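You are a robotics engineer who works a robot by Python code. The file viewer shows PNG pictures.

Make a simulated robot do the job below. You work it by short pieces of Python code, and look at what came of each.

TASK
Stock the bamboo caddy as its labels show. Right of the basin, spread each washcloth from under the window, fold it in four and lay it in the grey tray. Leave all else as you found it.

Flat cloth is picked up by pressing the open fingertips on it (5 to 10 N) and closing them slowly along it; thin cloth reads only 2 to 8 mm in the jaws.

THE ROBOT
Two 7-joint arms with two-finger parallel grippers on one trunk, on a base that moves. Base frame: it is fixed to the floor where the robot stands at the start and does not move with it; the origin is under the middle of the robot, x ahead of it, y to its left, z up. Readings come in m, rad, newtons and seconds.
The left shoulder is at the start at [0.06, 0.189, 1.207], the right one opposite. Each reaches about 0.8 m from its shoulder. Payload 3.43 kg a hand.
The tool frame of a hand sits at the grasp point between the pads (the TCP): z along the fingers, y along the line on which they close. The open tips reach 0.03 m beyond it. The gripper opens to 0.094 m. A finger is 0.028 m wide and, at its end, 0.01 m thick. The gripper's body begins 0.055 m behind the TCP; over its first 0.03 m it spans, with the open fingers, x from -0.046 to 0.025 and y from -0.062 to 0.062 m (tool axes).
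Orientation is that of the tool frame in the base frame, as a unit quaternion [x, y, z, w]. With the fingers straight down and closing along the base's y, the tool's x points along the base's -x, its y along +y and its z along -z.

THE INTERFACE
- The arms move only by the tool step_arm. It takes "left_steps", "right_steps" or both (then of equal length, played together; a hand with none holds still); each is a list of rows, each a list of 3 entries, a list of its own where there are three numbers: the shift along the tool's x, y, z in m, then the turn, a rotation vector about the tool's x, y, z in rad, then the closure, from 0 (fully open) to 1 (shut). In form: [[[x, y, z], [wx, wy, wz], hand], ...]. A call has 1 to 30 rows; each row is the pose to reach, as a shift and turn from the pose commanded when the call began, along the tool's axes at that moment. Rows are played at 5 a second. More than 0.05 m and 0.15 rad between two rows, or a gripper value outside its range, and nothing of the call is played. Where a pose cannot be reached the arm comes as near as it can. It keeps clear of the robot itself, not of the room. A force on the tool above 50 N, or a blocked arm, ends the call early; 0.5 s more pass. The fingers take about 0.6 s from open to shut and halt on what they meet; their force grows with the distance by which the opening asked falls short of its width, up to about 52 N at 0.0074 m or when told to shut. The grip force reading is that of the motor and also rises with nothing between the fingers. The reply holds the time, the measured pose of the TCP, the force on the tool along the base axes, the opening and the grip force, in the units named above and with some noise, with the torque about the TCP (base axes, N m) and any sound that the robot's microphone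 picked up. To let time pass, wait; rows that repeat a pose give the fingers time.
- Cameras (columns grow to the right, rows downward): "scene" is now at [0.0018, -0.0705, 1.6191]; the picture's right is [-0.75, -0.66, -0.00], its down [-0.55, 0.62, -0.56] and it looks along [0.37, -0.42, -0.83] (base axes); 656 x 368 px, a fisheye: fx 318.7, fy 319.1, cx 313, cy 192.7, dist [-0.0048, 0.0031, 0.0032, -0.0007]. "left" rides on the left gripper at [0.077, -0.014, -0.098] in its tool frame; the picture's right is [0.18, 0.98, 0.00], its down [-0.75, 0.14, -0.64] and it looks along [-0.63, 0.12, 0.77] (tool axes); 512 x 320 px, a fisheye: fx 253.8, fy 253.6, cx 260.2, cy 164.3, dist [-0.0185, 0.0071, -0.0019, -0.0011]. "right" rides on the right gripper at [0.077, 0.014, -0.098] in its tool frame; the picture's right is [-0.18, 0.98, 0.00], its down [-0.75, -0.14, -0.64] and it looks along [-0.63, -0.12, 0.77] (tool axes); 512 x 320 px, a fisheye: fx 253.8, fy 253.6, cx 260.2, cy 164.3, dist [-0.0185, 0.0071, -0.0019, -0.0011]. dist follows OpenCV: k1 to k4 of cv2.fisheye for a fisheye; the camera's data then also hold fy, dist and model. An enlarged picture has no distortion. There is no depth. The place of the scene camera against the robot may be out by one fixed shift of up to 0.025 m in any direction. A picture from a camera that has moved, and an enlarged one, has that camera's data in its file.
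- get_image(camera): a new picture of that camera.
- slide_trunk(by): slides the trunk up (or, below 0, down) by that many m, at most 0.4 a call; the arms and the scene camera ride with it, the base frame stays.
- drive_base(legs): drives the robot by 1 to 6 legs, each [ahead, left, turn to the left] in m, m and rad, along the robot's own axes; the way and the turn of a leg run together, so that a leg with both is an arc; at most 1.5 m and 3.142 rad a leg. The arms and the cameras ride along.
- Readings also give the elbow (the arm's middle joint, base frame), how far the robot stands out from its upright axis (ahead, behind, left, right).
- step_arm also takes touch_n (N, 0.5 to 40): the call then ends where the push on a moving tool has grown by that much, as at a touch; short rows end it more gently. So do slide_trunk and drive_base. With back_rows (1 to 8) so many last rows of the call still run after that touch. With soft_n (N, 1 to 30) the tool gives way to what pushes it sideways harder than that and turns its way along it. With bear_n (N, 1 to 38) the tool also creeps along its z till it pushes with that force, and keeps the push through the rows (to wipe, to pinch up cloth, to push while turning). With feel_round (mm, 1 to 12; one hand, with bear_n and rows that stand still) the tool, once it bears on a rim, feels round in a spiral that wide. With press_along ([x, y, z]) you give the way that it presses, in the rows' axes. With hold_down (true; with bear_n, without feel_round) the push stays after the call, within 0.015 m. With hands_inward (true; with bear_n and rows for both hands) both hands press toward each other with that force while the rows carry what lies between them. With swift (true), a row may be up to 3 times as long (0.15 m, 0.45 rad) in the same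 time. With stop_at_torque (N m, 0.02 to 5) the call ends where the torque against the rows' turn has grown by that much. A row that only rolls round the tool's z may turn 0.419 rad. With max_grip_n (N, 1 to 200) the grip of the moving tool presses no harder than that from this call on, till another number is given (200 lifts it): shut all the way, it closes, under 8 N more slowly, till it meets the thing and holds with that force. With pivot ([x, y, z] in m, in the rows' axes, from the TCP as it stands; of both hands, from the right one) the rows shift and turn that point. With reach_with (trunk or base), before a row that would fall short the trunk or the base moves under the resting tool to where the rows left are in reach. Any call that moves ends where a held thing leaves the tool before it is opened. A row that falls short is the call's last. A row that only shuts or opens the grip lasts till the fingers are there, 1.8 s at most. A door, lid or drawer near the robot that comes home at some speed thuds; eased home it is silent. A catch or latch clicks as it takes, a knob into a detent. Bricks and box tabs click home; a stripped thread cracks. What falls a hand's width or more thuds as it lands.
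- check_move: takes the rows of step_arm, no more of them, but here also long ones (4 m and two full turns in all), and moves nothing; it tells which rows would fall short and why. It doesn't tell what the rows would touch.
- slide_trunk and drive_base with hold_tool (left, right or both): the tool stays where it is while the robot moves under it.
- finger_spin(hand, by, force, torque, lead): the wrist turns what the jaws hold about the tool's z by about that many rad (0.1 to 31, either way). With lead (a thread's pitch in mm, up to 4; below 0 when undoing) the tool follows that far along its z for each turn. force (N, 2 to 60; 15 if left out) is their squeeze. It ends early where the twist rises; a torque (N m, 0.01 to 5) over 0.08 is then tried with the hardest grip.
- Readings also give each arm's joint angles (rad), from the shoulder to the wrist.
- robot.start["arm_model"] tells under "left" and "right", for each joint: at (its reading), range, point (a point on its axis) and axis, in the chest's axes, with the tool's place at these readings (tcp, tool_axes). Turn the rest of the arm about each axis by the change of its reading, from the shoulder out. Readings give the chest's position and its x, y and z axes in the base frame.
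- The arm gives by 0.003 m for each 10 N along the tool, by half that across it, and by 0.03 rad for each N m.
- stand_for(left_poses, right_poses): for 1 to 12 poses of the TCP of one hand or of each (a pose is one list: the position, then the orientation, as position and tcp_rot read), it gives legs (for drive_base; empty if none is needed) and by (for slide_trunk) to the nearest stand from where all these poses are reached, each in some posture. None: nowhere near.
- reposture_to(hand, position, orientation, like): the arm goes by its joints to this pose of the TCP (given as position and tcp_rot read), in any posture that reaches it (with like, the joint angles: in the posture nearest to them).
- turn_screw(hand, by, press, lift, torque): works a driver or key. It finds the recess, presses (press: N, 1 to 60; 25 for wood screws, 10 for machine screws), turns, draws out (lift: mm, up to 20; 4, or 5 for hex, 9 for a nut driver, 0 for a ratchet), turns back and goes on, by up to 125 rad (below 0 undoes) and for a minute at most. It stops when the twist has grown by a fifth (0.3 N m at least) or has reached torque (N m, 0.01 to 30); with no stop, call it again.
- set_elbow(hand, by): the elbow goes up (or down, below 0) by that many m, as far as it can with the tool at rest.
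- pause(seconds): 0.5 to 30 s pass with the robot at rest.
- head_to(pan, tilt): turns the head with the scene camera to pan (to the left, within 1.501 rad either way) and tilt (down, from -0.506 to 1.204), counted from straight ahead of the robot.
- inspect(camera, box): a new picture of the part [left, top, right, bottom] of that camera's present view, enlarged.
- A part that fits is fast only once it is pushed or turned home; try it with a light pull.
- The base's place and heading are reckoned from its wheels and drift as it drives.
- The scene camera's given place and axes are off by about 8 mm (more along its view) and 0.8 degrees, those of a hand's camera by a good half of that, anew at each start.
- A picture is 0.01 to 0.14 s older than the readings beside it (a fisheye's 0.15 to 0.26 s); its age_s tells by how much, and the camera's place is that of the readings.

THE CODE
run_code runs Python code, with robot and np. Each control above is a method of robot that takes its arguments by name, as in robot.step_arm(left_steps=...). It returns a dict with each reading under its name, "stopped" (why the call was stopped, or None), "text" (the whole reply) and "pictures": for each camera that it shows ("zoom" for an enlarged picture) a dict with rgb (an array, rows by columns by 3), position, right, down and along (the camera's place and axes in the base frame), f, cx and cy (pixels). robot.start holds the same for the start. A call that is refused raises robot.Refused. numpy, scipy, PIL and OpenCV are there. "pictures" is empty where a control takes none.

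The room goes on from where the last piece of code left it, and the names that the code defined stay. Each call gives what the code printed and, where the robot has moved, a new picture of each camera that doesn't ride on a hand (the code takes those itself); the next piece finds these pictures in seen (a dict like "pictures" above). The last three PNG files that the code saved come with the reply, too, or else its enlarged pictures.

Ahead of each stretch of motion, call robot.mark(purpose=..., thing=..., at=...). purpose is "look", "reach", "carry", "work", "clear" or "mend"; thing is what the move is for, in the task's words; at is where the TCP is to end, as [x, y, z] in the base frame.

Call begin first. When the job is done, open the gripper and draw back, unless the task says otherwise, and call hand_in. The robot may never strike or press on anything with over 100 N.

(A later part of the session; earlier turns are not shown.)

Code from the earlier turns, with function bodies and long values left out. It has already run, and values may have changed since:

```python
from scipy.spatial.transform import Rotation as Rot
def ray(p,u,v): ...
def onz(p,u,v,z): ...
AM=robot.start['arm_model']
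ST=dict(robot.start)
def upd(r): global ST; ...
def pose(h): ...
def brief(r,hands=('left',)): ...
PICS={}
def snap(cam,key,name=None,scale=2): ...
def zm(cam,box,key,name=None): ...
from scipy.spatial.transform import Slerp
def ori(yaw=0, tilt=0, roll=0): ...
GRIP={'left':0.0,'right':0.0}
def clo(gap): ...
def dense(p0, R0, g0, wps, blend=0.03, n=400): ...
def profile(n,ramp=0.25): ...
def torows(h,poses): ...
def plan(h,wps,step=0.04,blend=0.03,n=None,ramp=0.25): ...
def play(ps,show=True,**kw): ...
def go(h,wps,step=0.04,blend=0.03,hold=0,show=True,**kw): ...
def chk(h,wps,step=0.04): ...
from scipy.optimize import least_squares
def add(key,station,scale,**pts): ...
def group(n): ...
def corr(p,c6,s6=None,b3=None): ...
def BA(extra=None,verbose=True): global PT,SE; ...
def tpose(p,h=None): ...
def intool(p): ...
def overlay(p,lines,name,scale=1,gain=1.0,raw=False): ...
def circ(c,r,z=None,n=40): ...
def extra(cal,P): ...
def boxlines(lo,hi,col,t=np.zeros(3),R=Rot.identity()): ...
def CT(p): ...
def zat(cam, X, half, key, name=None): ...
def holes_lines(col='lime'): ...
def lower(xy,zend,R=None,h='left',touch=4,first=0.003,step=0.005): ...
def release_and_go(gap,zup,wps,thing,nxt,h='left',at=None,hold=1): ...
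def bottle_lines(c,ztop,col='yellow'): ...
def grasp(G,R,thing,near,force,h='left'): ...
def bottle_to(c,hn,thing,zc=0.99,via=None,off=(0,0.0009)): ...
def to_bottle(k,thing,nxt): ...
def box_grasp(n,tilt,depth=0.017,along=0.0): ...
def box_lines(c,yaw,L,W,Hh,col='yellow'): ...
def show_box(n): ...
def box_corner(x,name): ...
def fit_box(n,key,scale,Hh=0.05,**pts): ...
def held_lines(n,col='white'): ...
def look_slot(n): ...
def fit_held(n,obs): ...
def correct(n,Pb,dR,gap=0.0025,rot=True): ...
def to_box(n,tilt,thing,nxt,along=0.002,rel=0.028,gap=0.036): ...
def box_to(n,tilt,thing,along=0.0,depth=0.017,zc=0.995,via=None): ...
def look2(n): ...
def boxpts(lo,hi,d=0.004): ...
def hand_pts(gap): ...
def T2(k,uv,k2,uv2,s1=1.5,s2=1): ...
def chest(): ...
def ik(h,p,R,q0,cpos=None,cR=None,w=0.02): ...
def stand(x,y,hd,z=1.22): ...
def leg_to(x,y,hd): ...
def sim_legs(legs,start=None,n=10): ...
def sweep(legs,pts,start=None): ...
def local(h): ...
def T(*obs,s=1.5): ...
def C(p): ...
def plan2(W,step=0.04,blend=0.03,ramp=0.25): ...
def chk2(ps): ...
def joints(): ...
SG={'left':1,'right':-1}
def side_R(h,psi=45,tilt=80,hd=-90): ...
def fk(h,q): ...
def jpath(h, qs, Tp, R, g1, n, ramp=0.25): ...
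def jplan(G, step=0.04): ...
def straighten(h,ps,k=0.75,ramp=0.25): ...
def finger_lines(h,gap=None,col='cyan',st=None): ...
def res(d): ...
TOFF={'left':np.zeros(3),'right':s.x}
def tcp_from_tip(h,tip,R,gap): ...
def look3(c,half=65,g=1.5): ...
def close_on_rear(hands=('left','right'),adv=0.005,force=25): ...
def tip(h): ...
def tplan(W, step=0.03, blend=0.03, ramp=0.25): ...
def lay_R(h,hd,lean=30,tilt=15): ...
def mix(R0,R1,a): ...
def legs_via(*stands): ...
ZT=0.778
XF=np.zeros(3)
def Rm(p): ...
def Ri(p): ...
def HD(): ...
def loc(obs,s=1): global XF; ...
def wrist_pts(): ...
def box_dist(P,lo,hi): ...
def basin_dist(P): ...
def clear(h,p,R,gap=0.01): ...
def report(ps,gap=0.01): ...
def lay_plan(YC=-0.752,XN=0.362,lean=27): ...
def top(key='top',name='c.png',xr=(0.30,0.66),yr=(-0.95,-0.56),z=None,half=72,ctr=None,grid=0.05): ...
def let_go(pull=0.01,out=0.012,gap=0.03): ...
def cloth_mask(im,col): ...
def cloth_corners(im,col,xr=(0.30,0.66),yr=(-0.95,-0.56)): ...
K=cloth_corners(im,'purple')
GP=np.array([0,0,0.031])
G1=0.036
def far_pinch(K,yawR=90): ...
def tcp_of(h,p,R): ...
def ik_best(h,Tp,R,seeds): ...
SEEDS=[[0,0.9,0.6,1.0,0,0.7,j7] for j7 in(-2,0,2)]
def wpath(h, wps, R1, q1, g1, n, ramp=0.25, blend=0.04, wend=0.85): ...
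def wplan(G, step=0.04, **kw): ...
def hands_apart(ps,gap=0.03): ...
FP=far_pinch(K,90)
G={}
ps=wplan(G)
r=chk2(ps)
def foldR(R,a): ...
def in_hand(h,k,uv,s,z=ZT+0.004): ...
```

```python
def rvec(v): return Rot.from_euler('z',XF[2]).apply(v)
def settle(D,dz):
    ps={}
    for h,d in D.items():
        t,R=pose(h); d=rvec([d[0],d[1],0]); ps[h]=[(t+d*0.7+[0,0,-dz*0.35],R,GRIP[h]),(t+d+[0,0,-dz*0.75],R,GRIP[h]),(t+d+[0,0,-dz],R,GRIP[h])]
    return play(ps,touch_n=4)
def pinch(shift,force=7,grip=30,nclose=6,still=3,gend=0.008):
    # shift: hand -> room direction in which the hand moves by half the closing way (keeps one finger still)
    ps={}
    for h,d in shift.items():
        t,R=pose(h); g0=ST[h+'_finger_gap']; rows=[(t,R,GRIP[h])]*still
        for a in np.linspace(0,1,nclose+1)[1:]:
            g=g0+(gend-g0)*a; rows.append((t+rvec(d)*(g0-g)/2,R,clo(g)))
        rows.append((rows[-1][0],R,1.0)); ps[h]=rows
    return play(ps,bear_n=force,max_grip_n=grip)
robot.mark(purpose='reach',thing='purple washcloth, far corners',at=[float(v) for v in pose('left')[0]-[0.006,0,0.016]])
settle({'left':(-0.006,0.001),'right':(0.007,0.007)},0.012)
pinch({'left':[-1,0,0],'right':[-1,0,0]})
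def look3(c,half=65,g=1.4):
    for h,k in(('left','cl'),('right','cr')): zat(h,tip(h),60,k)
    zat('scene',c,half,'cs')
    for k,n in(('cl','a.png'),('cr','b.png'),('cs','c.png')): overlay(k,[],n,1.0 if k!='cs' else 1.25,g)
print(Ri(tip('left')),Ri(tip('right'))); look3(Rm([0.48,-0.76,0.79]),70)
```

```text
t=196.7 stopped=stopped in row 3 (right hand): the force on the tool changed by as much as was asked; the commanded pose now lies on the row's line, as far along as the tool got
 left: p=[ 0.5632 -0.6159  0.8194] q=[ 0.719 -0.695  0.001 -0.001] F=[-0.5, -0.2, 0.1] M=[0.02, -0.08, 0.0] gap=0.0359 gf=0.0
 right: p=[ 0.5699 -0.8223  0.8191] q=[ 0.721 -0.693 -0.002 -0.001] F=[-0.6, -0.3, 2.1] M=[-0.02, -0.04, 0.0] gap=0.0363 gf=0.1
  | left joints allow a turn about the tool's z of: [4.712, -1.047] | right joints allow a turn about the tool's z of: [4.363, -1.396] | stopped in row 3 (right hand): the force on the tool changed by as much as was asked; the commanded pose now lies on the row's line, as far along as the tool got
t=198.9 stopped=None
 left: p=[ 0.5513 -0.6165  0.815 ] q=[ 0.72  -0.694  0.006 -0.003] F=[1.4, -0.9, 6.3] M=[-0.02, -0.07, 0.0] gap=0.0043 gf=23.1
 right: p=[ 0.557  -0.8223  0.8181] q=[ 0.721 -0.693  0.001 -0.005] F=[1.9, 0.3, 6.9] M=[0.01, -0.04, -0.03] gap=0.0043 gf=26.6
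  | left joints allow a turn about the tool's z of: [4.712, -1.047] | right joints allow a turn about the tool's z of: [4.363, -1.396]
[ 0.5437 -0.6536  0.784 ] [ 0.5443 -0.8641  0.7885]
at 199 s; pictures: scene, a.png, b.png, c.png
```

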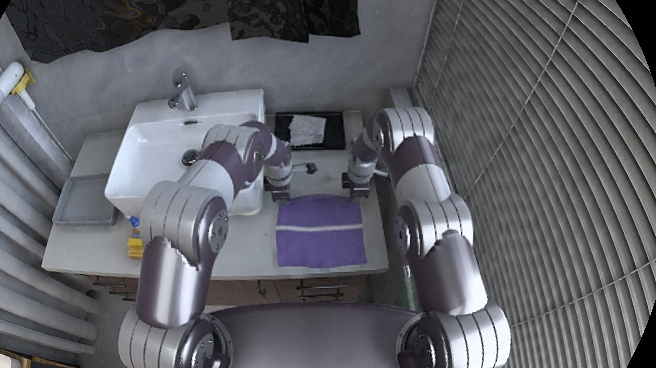

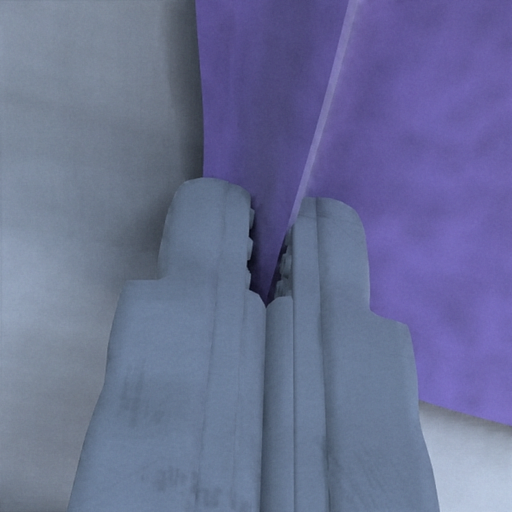

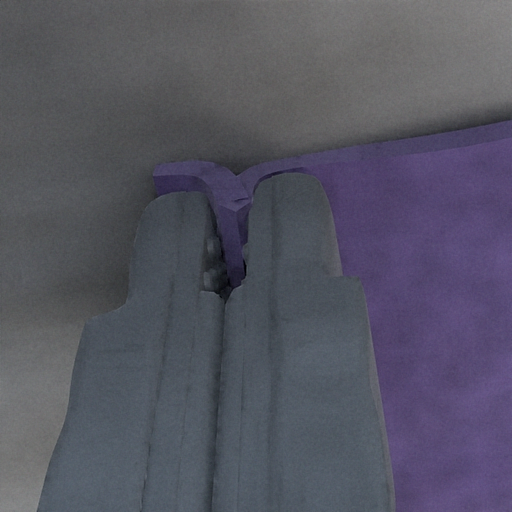

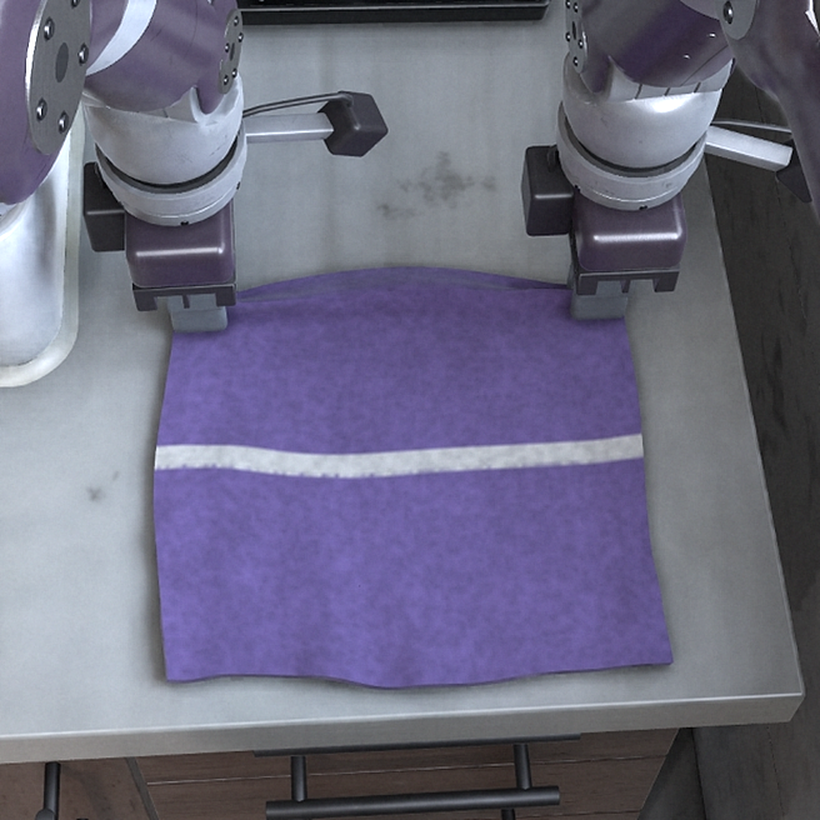

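```python
def fold1_plan(dx,dy,a=30,H=0.062,zend=0.016):
    W={}
    for h in SG:
        p=tip(h); R=pose(h)[1]; W[h]=[]
        for u,z,k in((0.10,0.6*H,0.15),(0.48,H,0.55),(0.86,0.62*H,0.9),(1.0,zend,1.0)):
            W[h].append((p+rvec([dx[h]*u,dy[h]*u,z]),foldR(R,a*k)))
    return tplan(W,step=0.016,blend=0.03)
ps=fold1_plan({'left':-0.165,'right':-0.163},{'left':0.004,'right':0.008}); report(ps); r=chk2(ps)
if 'every row' in r['text']:
    robot.mark(purpose='work',thing='fold the purple washcloth in half',at=[float(v) for v in ps['left'][-1][0]])
    play(ps); joints(); look3(Rm([0.42,-0.76,0.79]),70)
```

```text
left {'basin': 0.018, 'sill': 0.275, 'blind': 0.337, 'caddy': 0.172, 'tray': 0.167, 'rail': 0.213, 'top': 0.074}
right {'basin': 0.228, 'sill': 0.063, 'blind': 0.125, 'caddy': 0.379, 'tray': 0.169, 'rail': 0.035, 'top': 0.077}
14 rows: left hand would fall short: row 9, 10, 11, 12, 13, 14 (row 9: joint 3, 7 at its end (1 is at the shoulder); short by 0.011 m and 0.035 rad; another posture of the arm reaches the last pose; with reach_with the robot looks for a place from which the rows are in reach)
right hand would fall short: row 9 (row 9: joint 3 at its end (1 is at the shoulder); short by 0.007 m and 0.017 rad; another posture of the arm reaches the last pose; with reach_with the robot looks for a place from which the rows are in reach)
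at 199 s; pictures: scene
```

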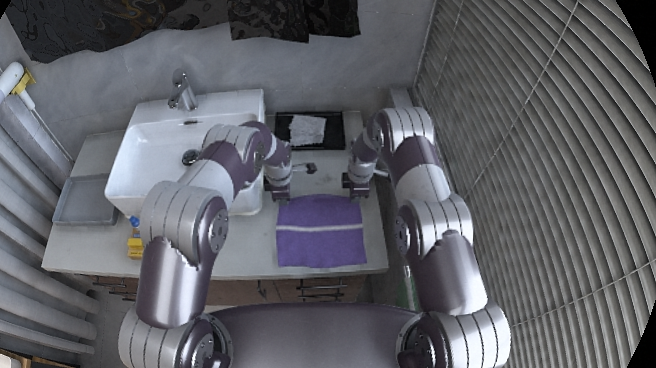

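```python
def shoulder(h):
    cp,cR=chest(); return cp+cR@np.array(AM[h]['point'][1])
def plane_tilt(h,p,R,a):
    d=(np.array(p)-shoulder(h))*[1,1,0]; d/=np.linalg.norm(d)
    return Rot.from_rotvec(np.radians(a)*np.array([d[1],-d[0],0]))*R
def fold1_plan(dx,dy,a=30,H=0.062,zend=0.016,step=0.016):
    W={}
    for h in SG:
        p=tip(h); W[h]=[(p+rvec([dx[h]*u,dy[h]*u,z]),) for u,z in((0.10,0.6*H),(0.48,H),(0.86,0.62*H),(1.0,zend))]
    ps=tplan(W,step=step,blend=0.03); out={}
    for h,v in ps.items():
        R0=pose(h)[1]; off=GP+TOFF[h]; out[h]=[]; z=R0.apply([0,0,1]); Rv=Rot.from_rotvec(np.cross(z,[0,0,-1]))*R0
        for (t,R,g),u in zip(v,profile(len(v))):
            p=t+R.apply(off); Rn=plane_tilt(h,p,mix(R0,Rv,min(1,u*4)),a*u); out[h].append((p-Rn.apply(off),Rn,g))
    return out
ps=fold1_plan({'left':-0.165,'right':-0.163},{'left':0.004,'right':0.008}); report(ps); r=chk2(ps)
if 'every row' in r['text']:
    robot.mark(purpose='work',thing='fold the purple washcloth in half',at=[float(v) for v in ps['left'][-1][0]])
    play(ps); joints(); look3(Rm([0.42,-0.76,0.79]),70)
```

```text
left {'basin': 0.015, 'sill': 0.275, 'blind': 0.337, 'caddy': 0.153, 'tray': 0.167, 'rail': 0.238, 'top': 0.071}
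right {'basin': 0.229, 'sill': 0.063, 'blind': 0.123, 'caddy': 0.385, 'tray': 0.169, 'rail': 0.029, 'top': 0.076}
14 rows: right hand would fall short: row 10, 11, 12, 13, 14 (row 10: joint 3 at its end (1 is at the shoulder); short by 0.018 m and 0.052 rad; another posture of the arm reaches the last pose; with reach_with the robot looks for a place from which the rows are in reach)
at 199 s; pictures: scene
```

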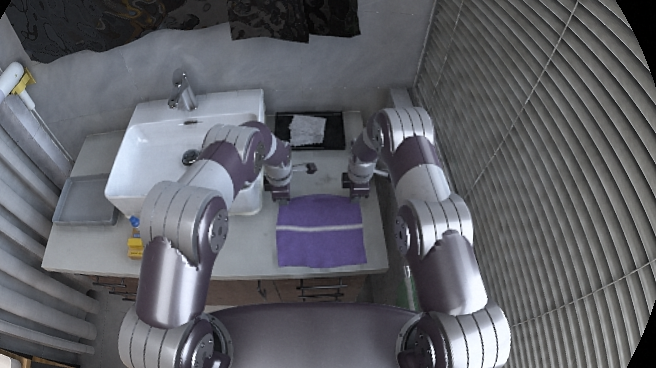

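```python
joints()
def fold1_plan(dx,dy,a=30,H=0.062,zend=0.016,step=0.016,pw=1.0,side=0):
    W={}
    for h in SG:
        p=tip(h); W[h]=[(p+rvec([dx[h]*u,dy[h]*u,z]),) for u,z in((0.10,0.6*H),(0.48,H),(0.86,0.62*H),(1.0,zend))]
    ps=tplan(W,step=step,blend=0.03); out={}
    for h,v in ps.items():
        R0=pose(h)[1]; off=GP+TOFF[h]; out[h]=[]; z=R0.apply([0,0,1]); Rv=Rot.from_rotvec(np.cross(z,[0,0,-1]))*R0
        aa=a[h] if isinstance(a,dict) else a
        for (t,R,g),u in zip(v,profile(len(v))):
            p=t+R.apply(off); Rn=plane_tilt(h,p,mix(R0,Rv,min(1,u*4)),aa*u**pw); out[h].append((p-Rn.apply(off),Rn,g))
    return out
def ok(ps): return robot.check_move(**{h+'_steps':torows(h,v) for h,v in ps.items()})['text']
DX={'left':-0.165,'right':-0.163}; DY={'left':0.004,'right':0.008}
for a,pw,st in((30,0.7,0.016),(30,1.5,0.016),(30,1.0,0.011),(25,1,0.016),(20,1,0.016),(35,1,0.016),(15,1,0.016)):
    print(a,pw,st,ok(fold1_plan(DX,DY,a,pw=pw,step=st))[:150])
```

```text
qL [-0.216, 1.162, 0.522, 0.887, 0.0, 0.557, 1.841] qR [-0.143, 1.501, -0.243, 1.389, 0.009, 0.483, -1.492] chest [0.0238, -0.694, 1.2188]
30 0.7 0.016 every row is in reach
30 1.5 0.016 every row is in reach
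30 1.0 0.011 every row is in reach
25 1 0.016 every row is in reach
20 1 0.016 every row is in reach
35 1 0.016 every row is in reach
15 1 0.016 every row is in reach
at 199 s; pictures: scene
```

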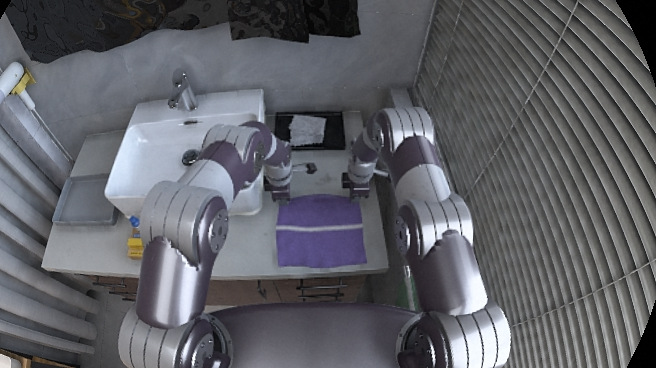

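```python
ps=fold1_plan(DX,DY,30,pw=0.7); report(ps)
robot.mark(purpose='work',thing='fold the purple washcloth in half',at=[float(v) for v in ps['left'][-1][0]])
play(ps); joints(); print(Ri(tip('left')),Ri(tip('right'))); look3(Rm([0.42,-0.76,0.79]),70)
```

```text
left {'basin': 0.014, 'sill': 0.276, 'blind': 0.338, 'caddy': 0.153, 'tray': 0.17, 'rail': 0.238, 'top': 0.071}
right {'basin': 0.23, 'sill': 0.063, 'blind': 0.123, 'caddy': 0.385, 'tray': 0.172, 'rail': 0.029, 'top': 0.076}
t=205.1 stopped=None
 left: p=[ 0.3713 -0.6134  0.8246] q=[ 0.696 -0.671  0.234 -0.102] F=[0.1, -0.2, 0.1] M=[0.01, 0.07, 0.01] gap=0.0039 gf=32.4
 right: p=[ 0.3795 -0.8219  0.8271] q=[ 0.696 -0.672  0.151 -0.204] F=[-0.4, 0.0, 0.1] M=[-0.01, 0.03, -0.01] gap=0.0043 gf=31.0
  | left joints allow a turn about the tool's z of: [4.887, -1.047] | right joints allow a turn about the tool's z of: [4.363, -1.571]
qL [-0.344, 0.579, 1.267, 1.518, 0.002, -0.742, 1.967] qR [-0.239, 1.216, 0.237, 2.21, 0.033, -1.038, -1.41] chest [0.0235, -0.6939, 1.2187]
[ 0.3776 -0.6496  0.7976] [ 0.3808 -0.8555  0.8023]
at 205 s; pictures: scene, a.png, b.png, c.png
```

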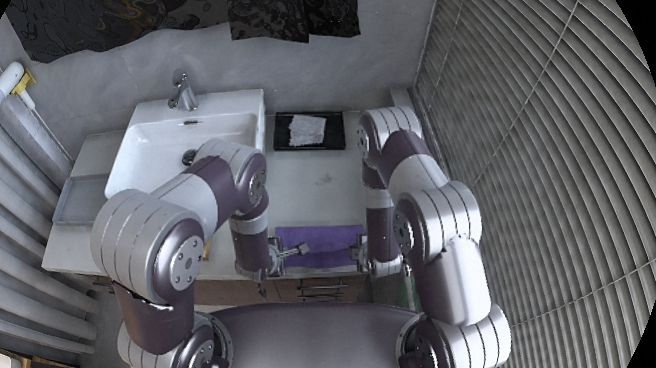

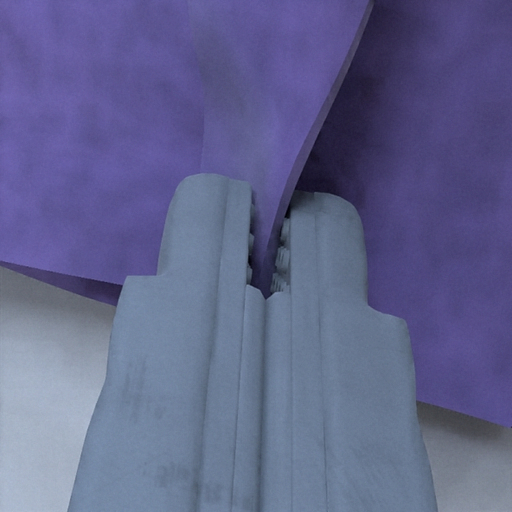

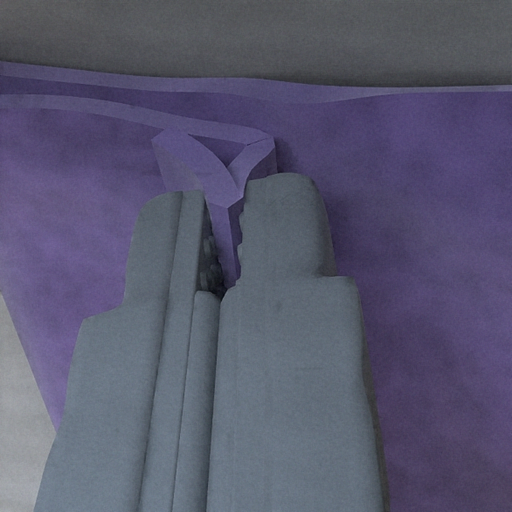

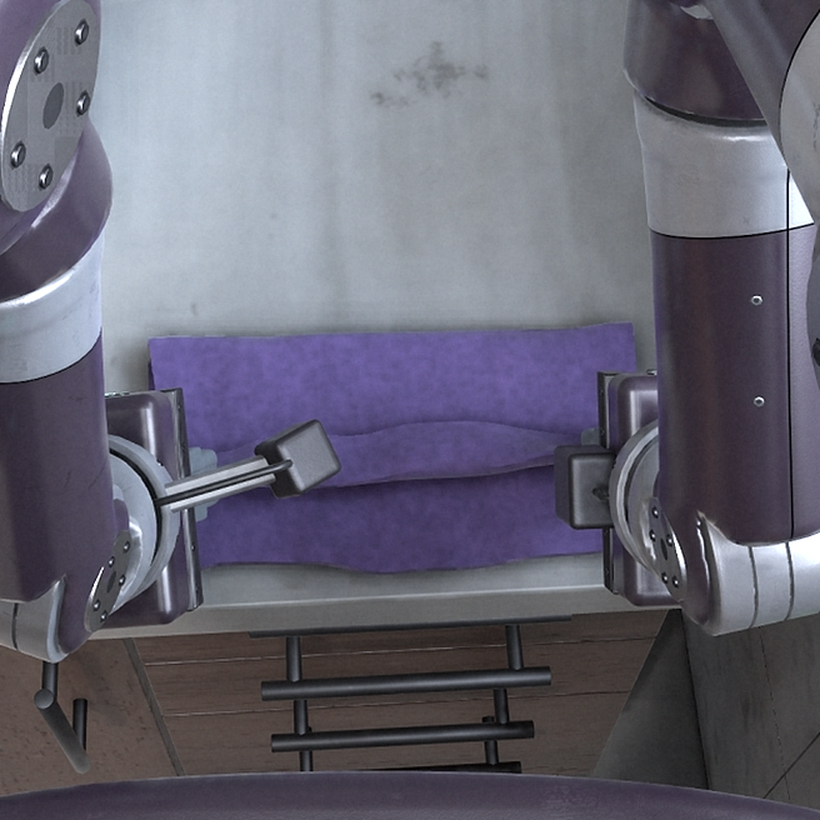

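```python
def let_go2(hands=('left','right'),gap=0.03,up=0.075,back=(0,0,0),out=0.015):
    ps={}
    for h in hands:
        t,R=pose(h); z=R.apply([0,0,1]); o=rvec([0,SG[h]*out,0])+rvec(back)
        ps[h]=[(t+[0,0,0.002],R,clo(gap*0.5)),(t+[0,0,0.005],R,clo(gap)),(t+[0,0,0.007]-z*0.006,R,clo(gap)),(t+[0,0,0.010]-z*0.02,R,clo(gap)),(t+[0,0,0.028]-z*0.03+o*0.4,R,clo(gap)),(t+[0,0,up-0.02]-z*0.03+o,R,clo(gap))]
    return ps
ps=let_go2(); report(ps,0.03); print(ok(ps))
robot.mark(purpose='clear',thing='purple washcloth',at=[float(v) for v in ps['left'][-1][0]])
play(ps); top(); look=snap('left','_','a.png',1.5); snap('right','_','b.png',1.5);
```

```text
left {'basin': 0.129, 'sill': 0.3, 'blind': 0.362, 'caddy': 0.153, 'tray': 0.339, 'rail': 0.237, 'top': 0.071}
right {'basin': 0.281, 'sill': 0.065, 'blind': 0.107, 'caddy': 0.384, 'tray': 0.337, 'rail': 0.03, 'top': 0.077}
every row is in reach
t=206.7 stopped=None
 left: p=[ 0.3566 -0.5926  0.9052] q=[ 0.696 -0.671  0.234 -0.1  ] F=[-0.1, -0.3, -0.1] M=[0.02, -0.02, 0.03] gap=0.0296 gf=0.0
 right: p=[ 0.3649 -0.8403  0.9084] q=[ 0.697 -0.671  0.151 -0.204] F=[-0.5, 0.4, -0.2] M=[-0.04, -0.08, -0.04] gap=0.03 gf=0.0
  | left joints allow a turn about the tool's z of: [4.887, -1.047] | right joints allow a turn about the tool's z of: [4.363, -1.396]
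at 207 s; pictures: scene, c.png, a.png, b.png
```

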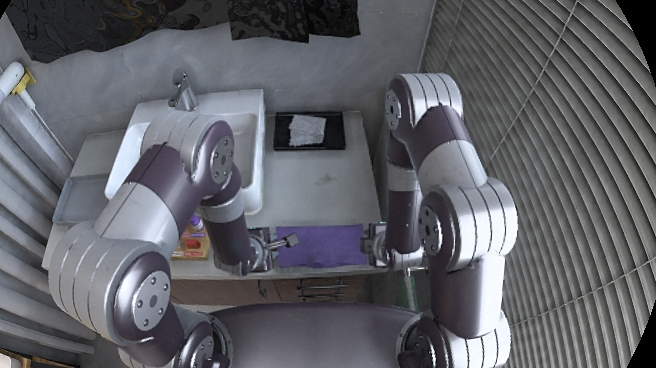

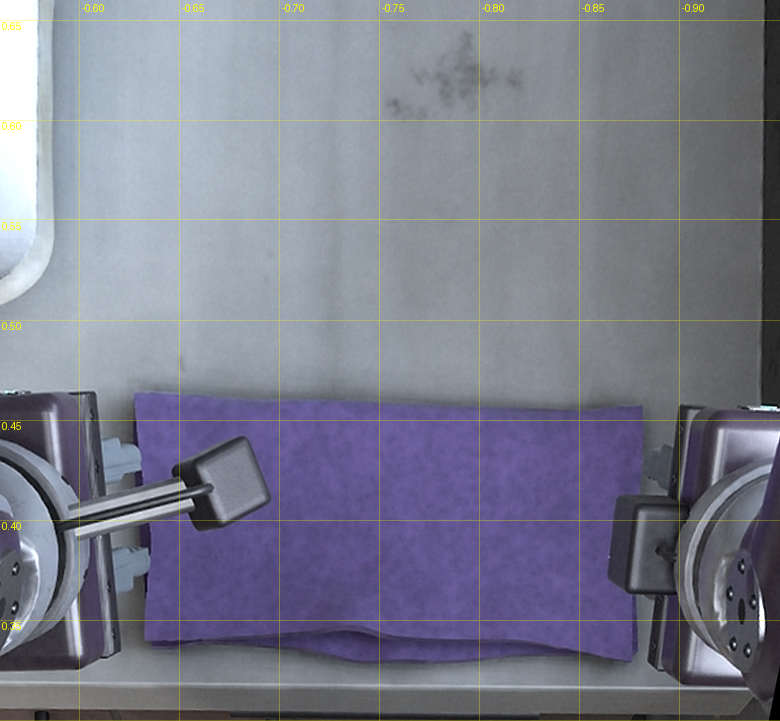

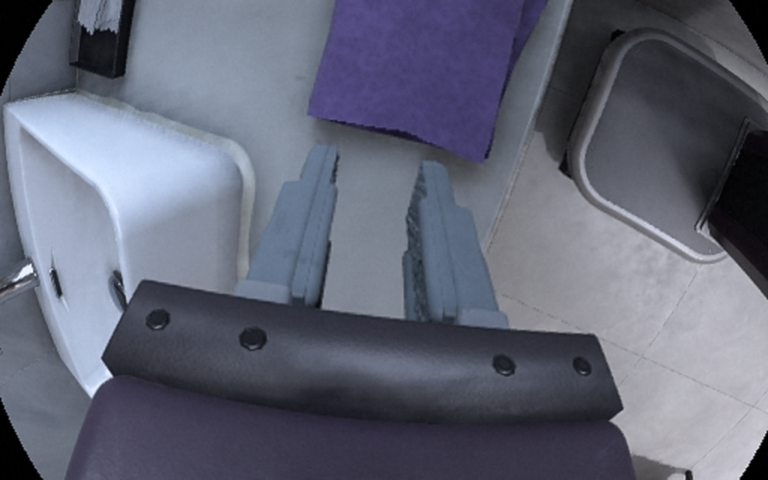

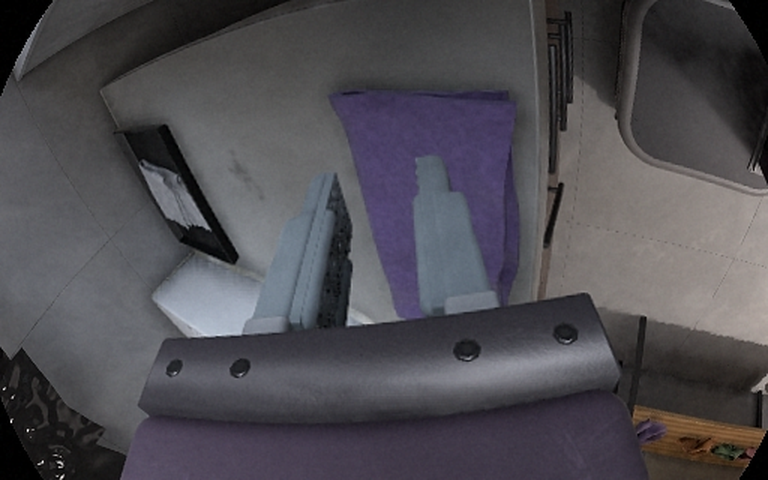

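```python
p=zm('right',[410,220,512,320],'shelf'); overlay('shelf',[],'a.png',1.5,1.4); print(ray(C('shelf'),250,330))
zm('scene',[0,320,70,368],'sh2','b.png');
```

```text
(array([ 0.3099, -0.9297,  0.9807]), array([-0.4191,  0.906 , -0.0595]))
at 207 s; pictures: a.png, b.png
```

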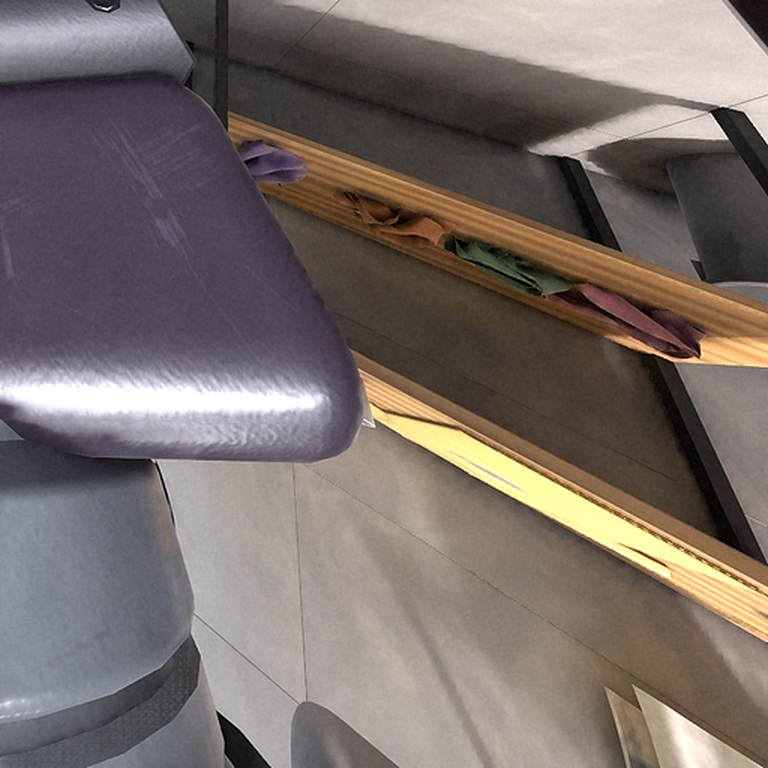

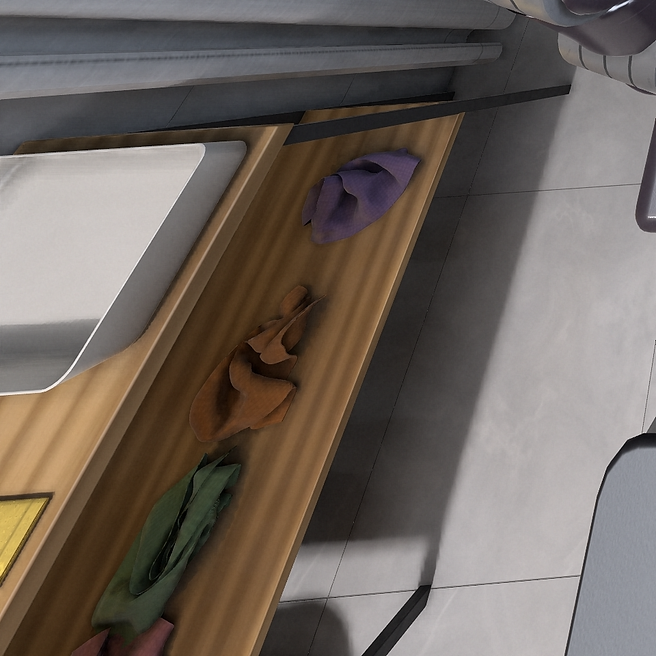

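```python
robot.mark(purpose='look',thing='the grey tray',at=[float(v) for v in pose('left')[0]])
r=upd(robot.head_to(pan=1.5,tilt=0.3)); snap('scene','S7','a.png')
```

```text
at 209 s; pictures: scene, a.png
```

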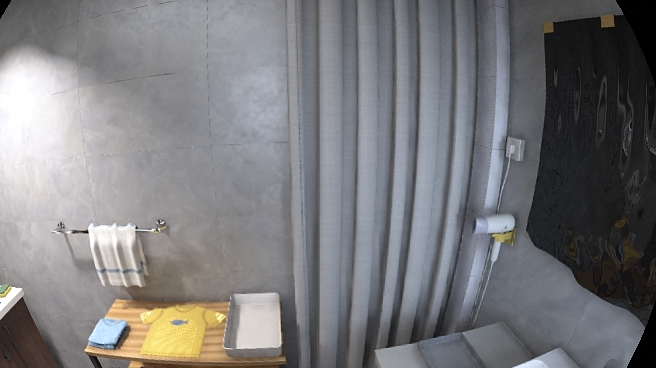

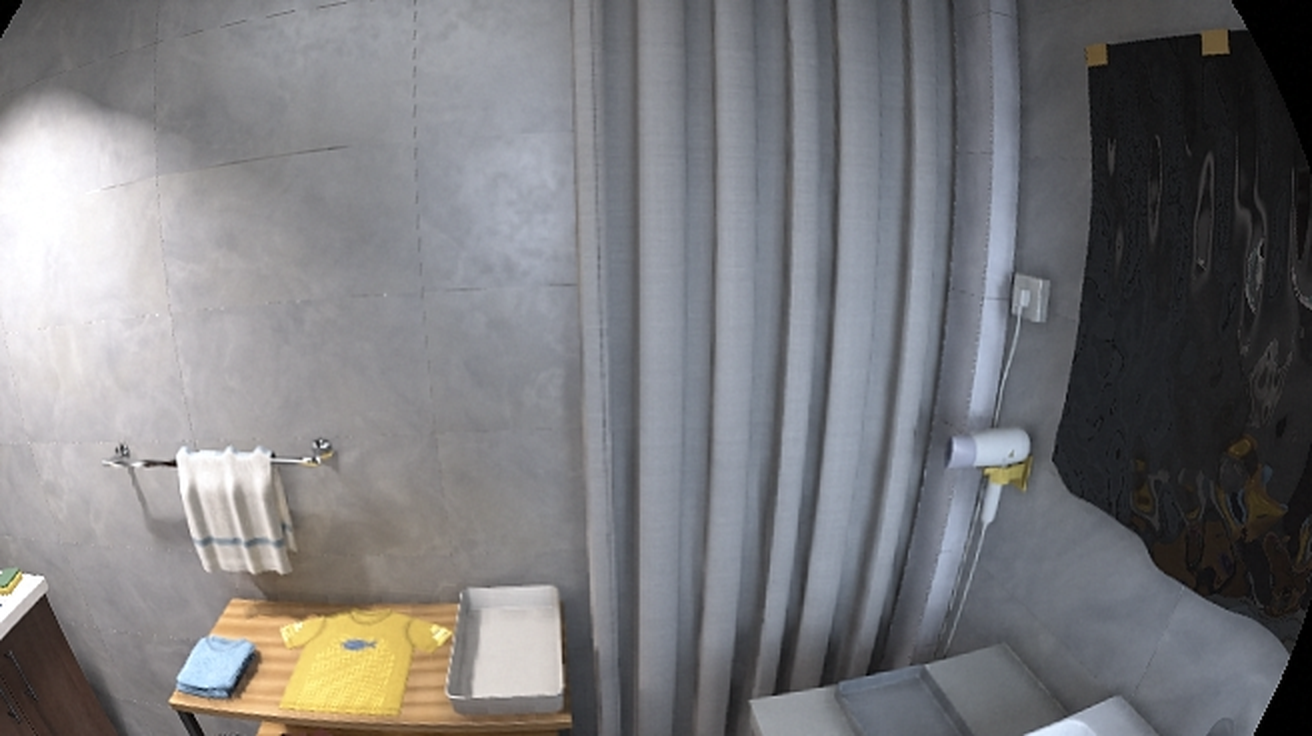

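```python
zm('scene',[200,268,310,368],'t1','a.png'); zm('scene',[400,288,560,368],'t2','b.png'); zm('scene',[60,200,300,368],'t3','c.png')
im=PICS['S7']['rgb'].astype(float)
for n,(u,v) in dict(shelf_tray_floor=(256,330),shelf_tray_front=(255,353),towel=(118,250),counter_tray=(450,355),counter=(500,345),basin=(555,362),wall=(250,270)).items(): print(n,im[v-1:v+2,u-3:u+4].mean((0,1)).round(0))
```

```text
shelf_tray_floor [218. 212. 208.]
shelf_tray_front [114. 108. 106.]
towel [168. 161. 156.]
counter_tray [102. 108. 117.]
counter [103. 107. 111.]
basin [150. 157. 170.]
wall [136. 133. 131.]
at 209 s; pictures: a.png, b.png, c.png
```

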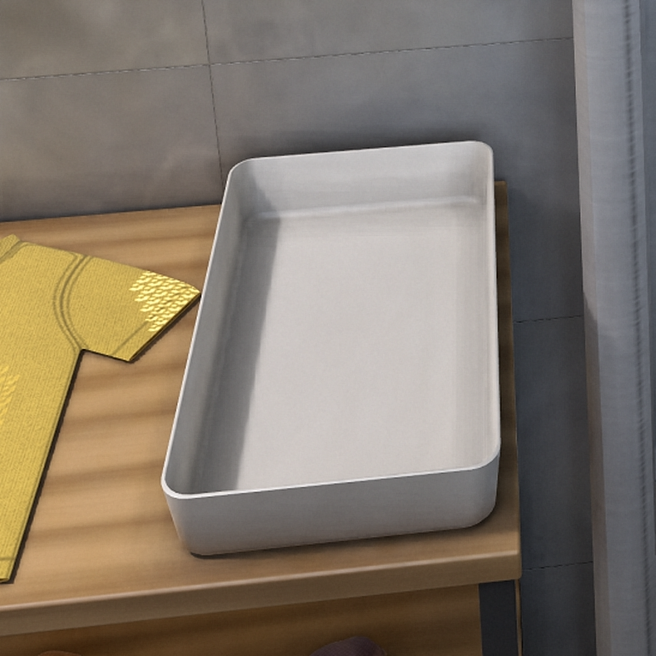

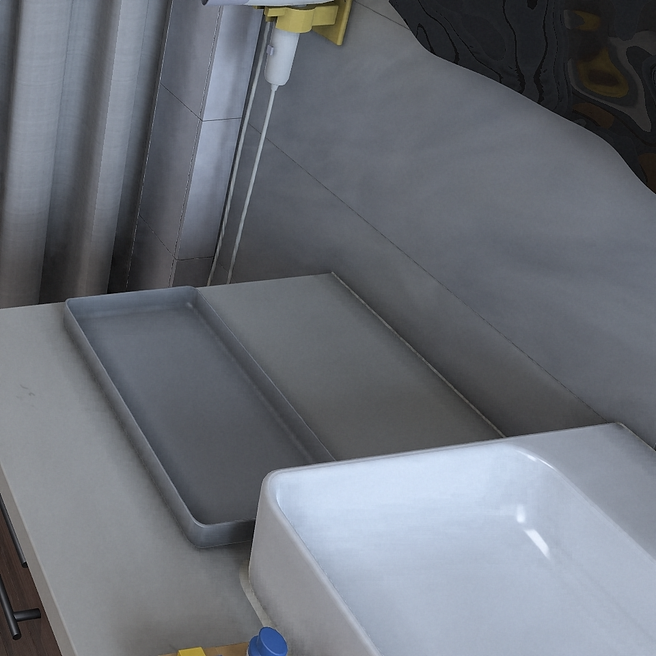

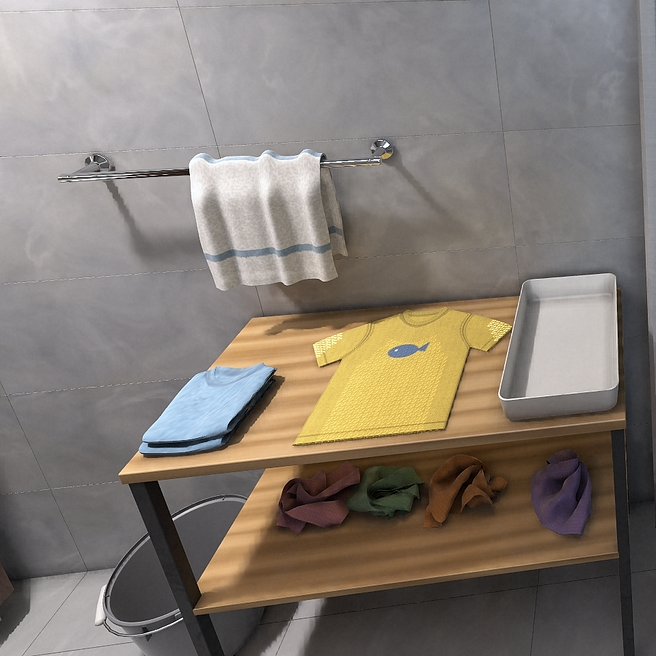

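```python
upd(robot.head_to(pan=0.0,tilt=1.0))
G2=0.040
pR=np.array([0.397,-0.878+0.008+G2/2,ZT+0.008]); RR=ori(HD(),0)
DELTA={'left':np.zeros(3),'right':np.array([0.002,0.002,0.004])}
eR=Rm(pR+[0,0,0.018]+DELTA['right']); eL=Rm([0.41,-0.50,0.93])
S0s=[[0,0.7,0.8,1.5,0,0.1,j7] for j7 in(-1,0,1)]
G={'right':([(tip('right')+eR)/2+[0,0,0.012],eR],RR,ik_best('right',tcp_of('right',eR,RR),RR,S0s),clo(G2)),
   'left':([Rm([0.385,-0.575,0.92]),eL],RR,ik_best('left',tcp_of('left',eL,RR),RR,S0s),clo(0.045))}
print([g[2].round(2) for g in G.values()])
ps=wplan(G); report(ps,G2); r=chk2(ps); print(hands_apart(ps))
if 'every row' in r['text'] and hands_apart(ps)>0.02:
    robot.mark(purpose='reach',thing='purple washcloth, right end',at=[float(v) for v in ps['right'][-1][0]])
    play(ps); joints()
    top(); zat('right',tip('right'),90,'cr'); overlay('cr',[],'b.png',1.25,1.4)
```

```text
[array([-0.22,  0.76,  0.77,  1.45,  0.01,  0.16,  0.15]), array([ 0.13,  0.36,  0.71,  1.75, -0.  ,  0.32, -0.07])]
right {'basin': 0.233, 'sill': 0.075, 'blind': 0.106, 'caddy': 0.365, 'tray': 0.31, 'rail': 0.086, 'top': 0.113}
left {'basin': 0.091, 'sill': 0.333, 'blind': 0.385, 'caddy': 0.07, 'tray': 0.349, 'rail': 0.287, 'top': 0.154}
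17 rows: every row is in reach
0.118
t=215.0 stopped=None
 right: p=[ 0.419  -0.8129  0.8379] q=[-0.021  1.     0.001  0.001] F=[-0.1, -0.1, -0.3] M=[0.01, -0.02, 0.0] gap=0.039 gf=0.1
 left: p=[ 0.4133 -0.4678  0.9604] q=[-0.017  1.    -0.002  0.001] F=[-0.1, 0.1, -0.4] M=[-0.01, -0.02, 0.01] gap=0.0449 gf=0.0
  | left joints allow a turn about the tool's z of: [2.967, -3.142] | right joints allow a turn about the tool's z of: [3.142, -3.491]
qL [0.136, 0.782, -0.049, 2.222, 0.028, 0.183, -0.113] qR [-0.22, 1.107, 0.101, 1.904, 0.061, 0.024, 0.103] chest [0.0242, -0.6936, 1.2179]
at 215 s; pictures: scene, c.png, b.png
```

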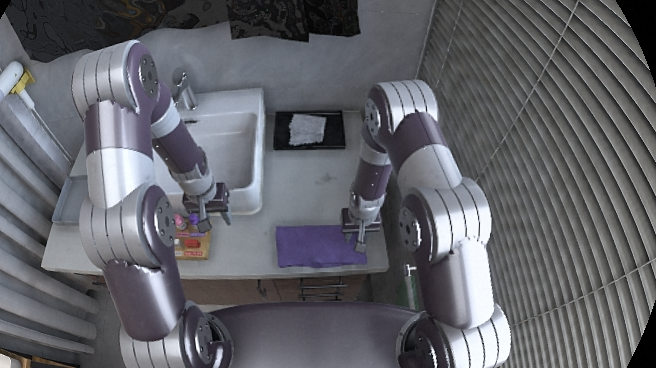

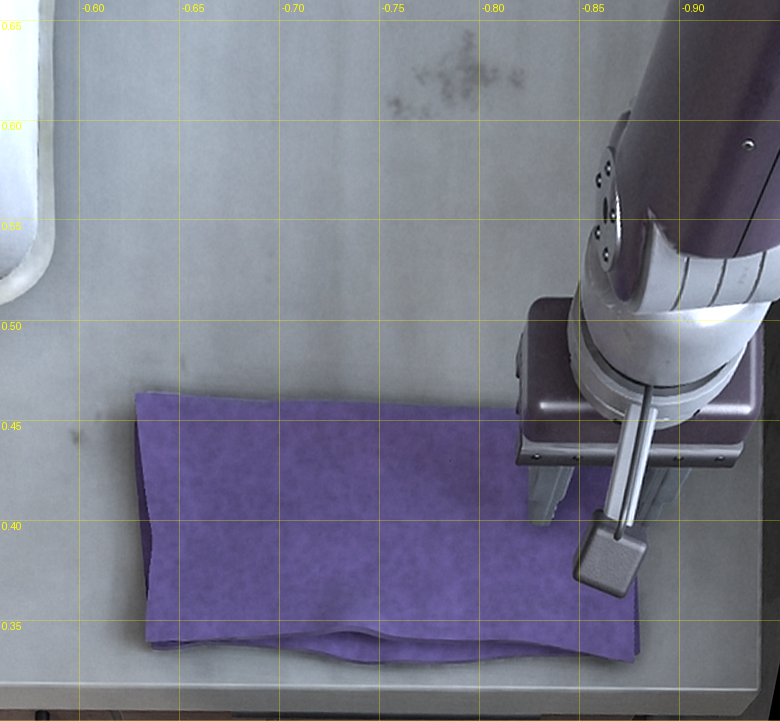

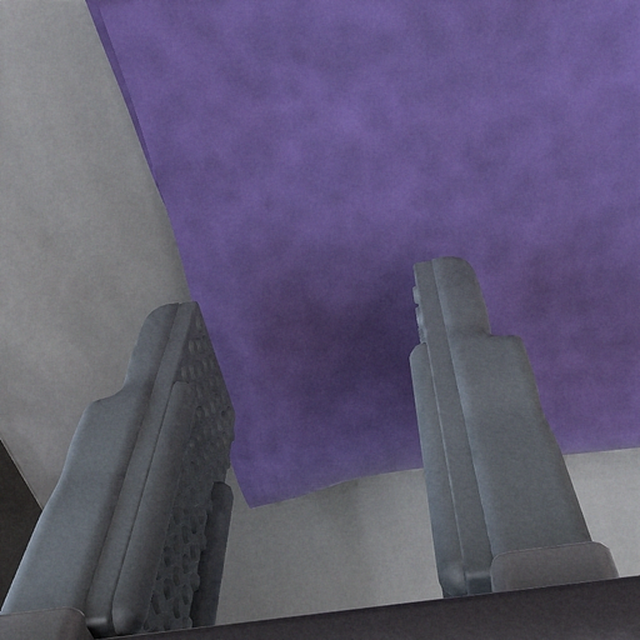

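```python
ed=[in_hand('right','cr',uv,1.25,0.790)[0] for uv in((103,2),(160,192),(188,288),(250,506))]; print(ed)
dy=ed[2][1]+0.028; print(dy)
robot.mark(purpose='reach',thing='purple washcloth, right end',at=[float(v) for v in pose('right')[0]-[0,0,0.018]])
settle({'right':(0.0,dy)},0.014)
pinch({'right':[0,1,0]},gend=0.012)
print(Ri(tip('right')))
zat('right',tip('right'),90,'cr'); overlay('cr',[],'a.png',1.25,1.4)
zat('scene',Rm([0.40,-0.82,0.79]),35,'cs'); overlay('cs',[],'b.png',1.25,1.4)
zat('left',Rm([0.40,-0.84,0.79]),35,'cl'); overlay('cl',[],'c.png',1.25,1.4)
```

```text
[array([ 0.0597, -0.0242,  0.0491]), array([ 0.0279, -0.0256,  0.0492]), array([ 0.0077, -0.0267,  0.0492]), array([-0.0543, -0.0303,  0.0493])]
0.001339682509274756
t=216.5 stopped=None
 right: p=[ 0.4187 -0.8115  0.8234] q=[-0.021  1.     0.     0.001] F=[-0.5, 0.2, 0.3] M=[-0.01, -0.08, 0.0] gap=0.039 gf=0.0
  | right joints allow a turn about the tool's z of: [5.585, -5.934]
t=218.9 stopped=None
 right: p=[ 0.4183 -0.7985  0.8196] q=[-0.022  1.     0.001  0.001] F=[0.0, -1.8, 7.0] M=[-0.06, -0.08, 0.0] gap=0.009 gf=24.6
  | right joints allow a turn about the tool's z of: [5.585, -5.934]
[ 0.3988 -0.833   0.79  ]
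at 219 s; pictures: scene, a.png, b.png, c.png
```

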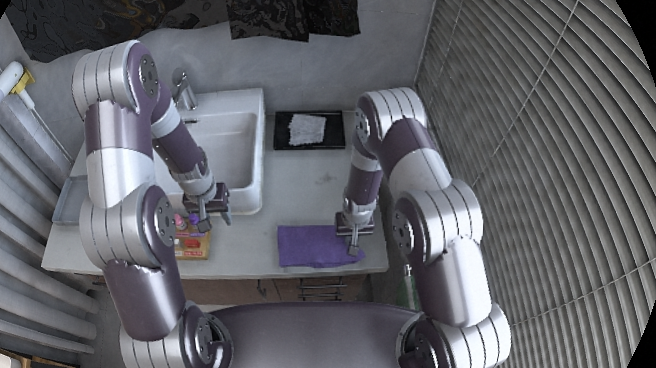

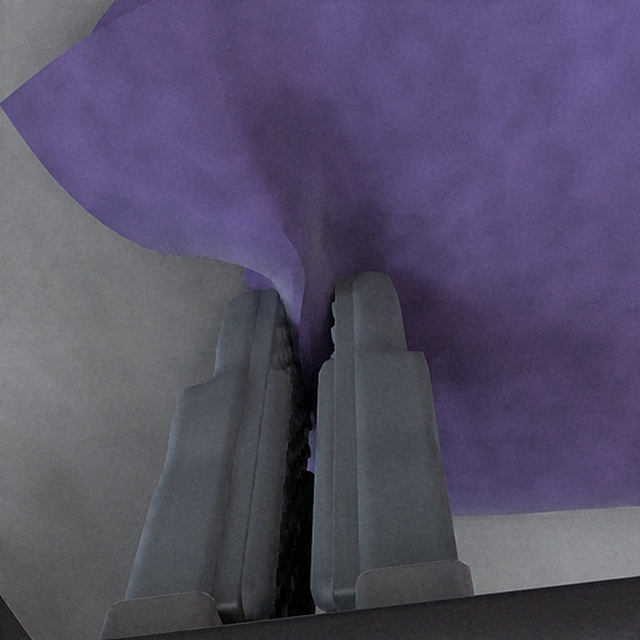

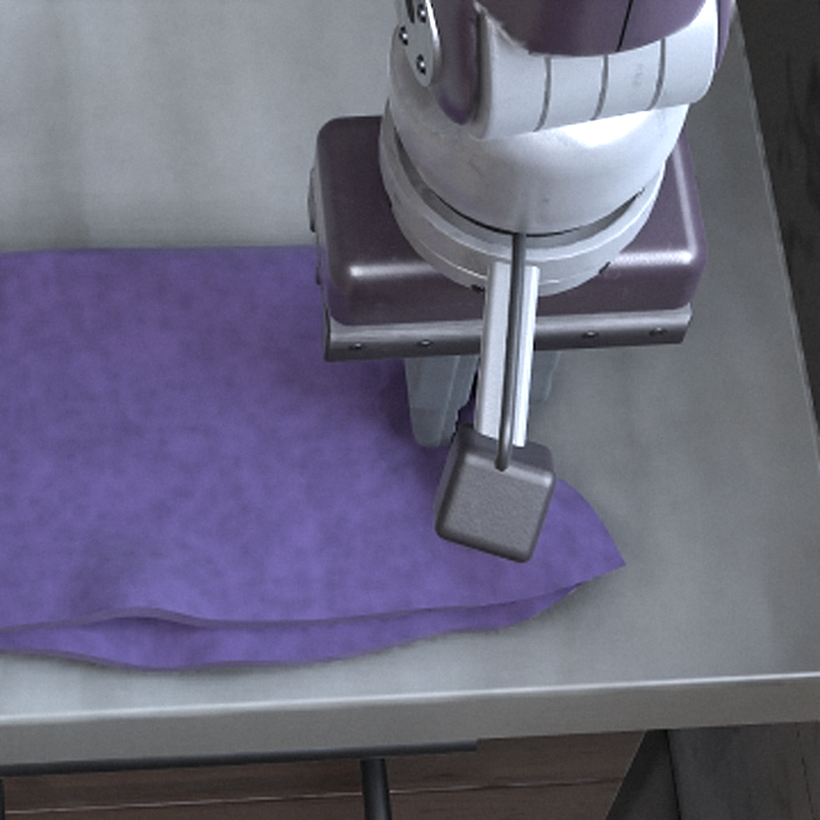

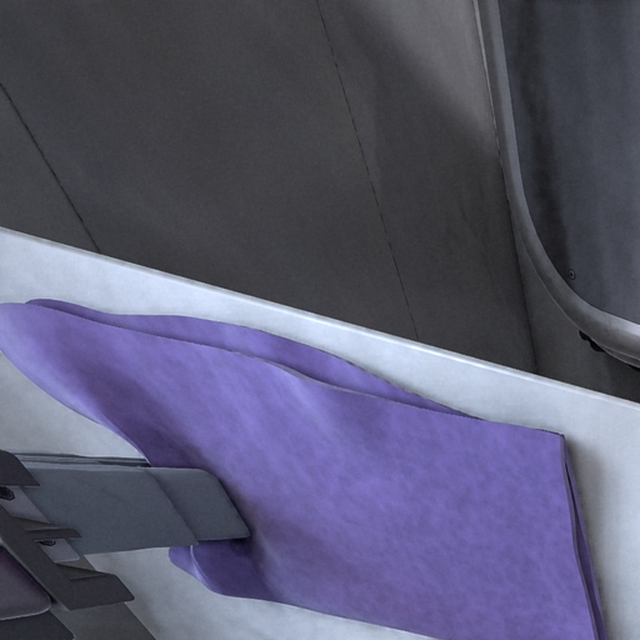

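```python
P2=tip('right').copy(); R2=pose('right')[1]
W={'right':[(P2+rvec([0,0.012,0.04]),R2),(P2+rvec([0,0.06,0.072]),R2),(P2+rvec([0.001,0.115,0.066]),R2)]}
ps=tplan(W,step=0.016); print(ok(ps))
robot.mark(purpose='work',thing='fold the purple washcloth in four',at=[float(v) for v in ps['right'][-1][0]+rvec([0,0.04,-0.05])])
play(ps)
def views(c,hr=110,hs=40,hl=45):
    zat('right',tip('right')+[0,0,-0.02],hr,'cr'); overlay('cr',[],'a.png',1.25,1.4)
    zat('scene',Rm(c),hs,'cs'); overlay('cs',[],'b.png',1.25,1.4)
    zat('left',Rm(c),hl,'cl'); overlay('cl',[],'c.png',1.25,1.4)
views([0.40,-0.72,0.81])
```

```text
every row is in reach
t=221.3 stopped=None
 right: p=[ 0.4154 -0.6824  0.8829] q=[-0.022  1.     0.     0.   ] F=[-0.2, -0.1, 0.0] M=[-0.01, -0.04, 0.0] gap=0.0086 gf=28.7
  | right joints allow a turn about the tool's z of: [2.443, -3.491]
at 221 s; pictures: scene, a.png, b.png, c.png
```

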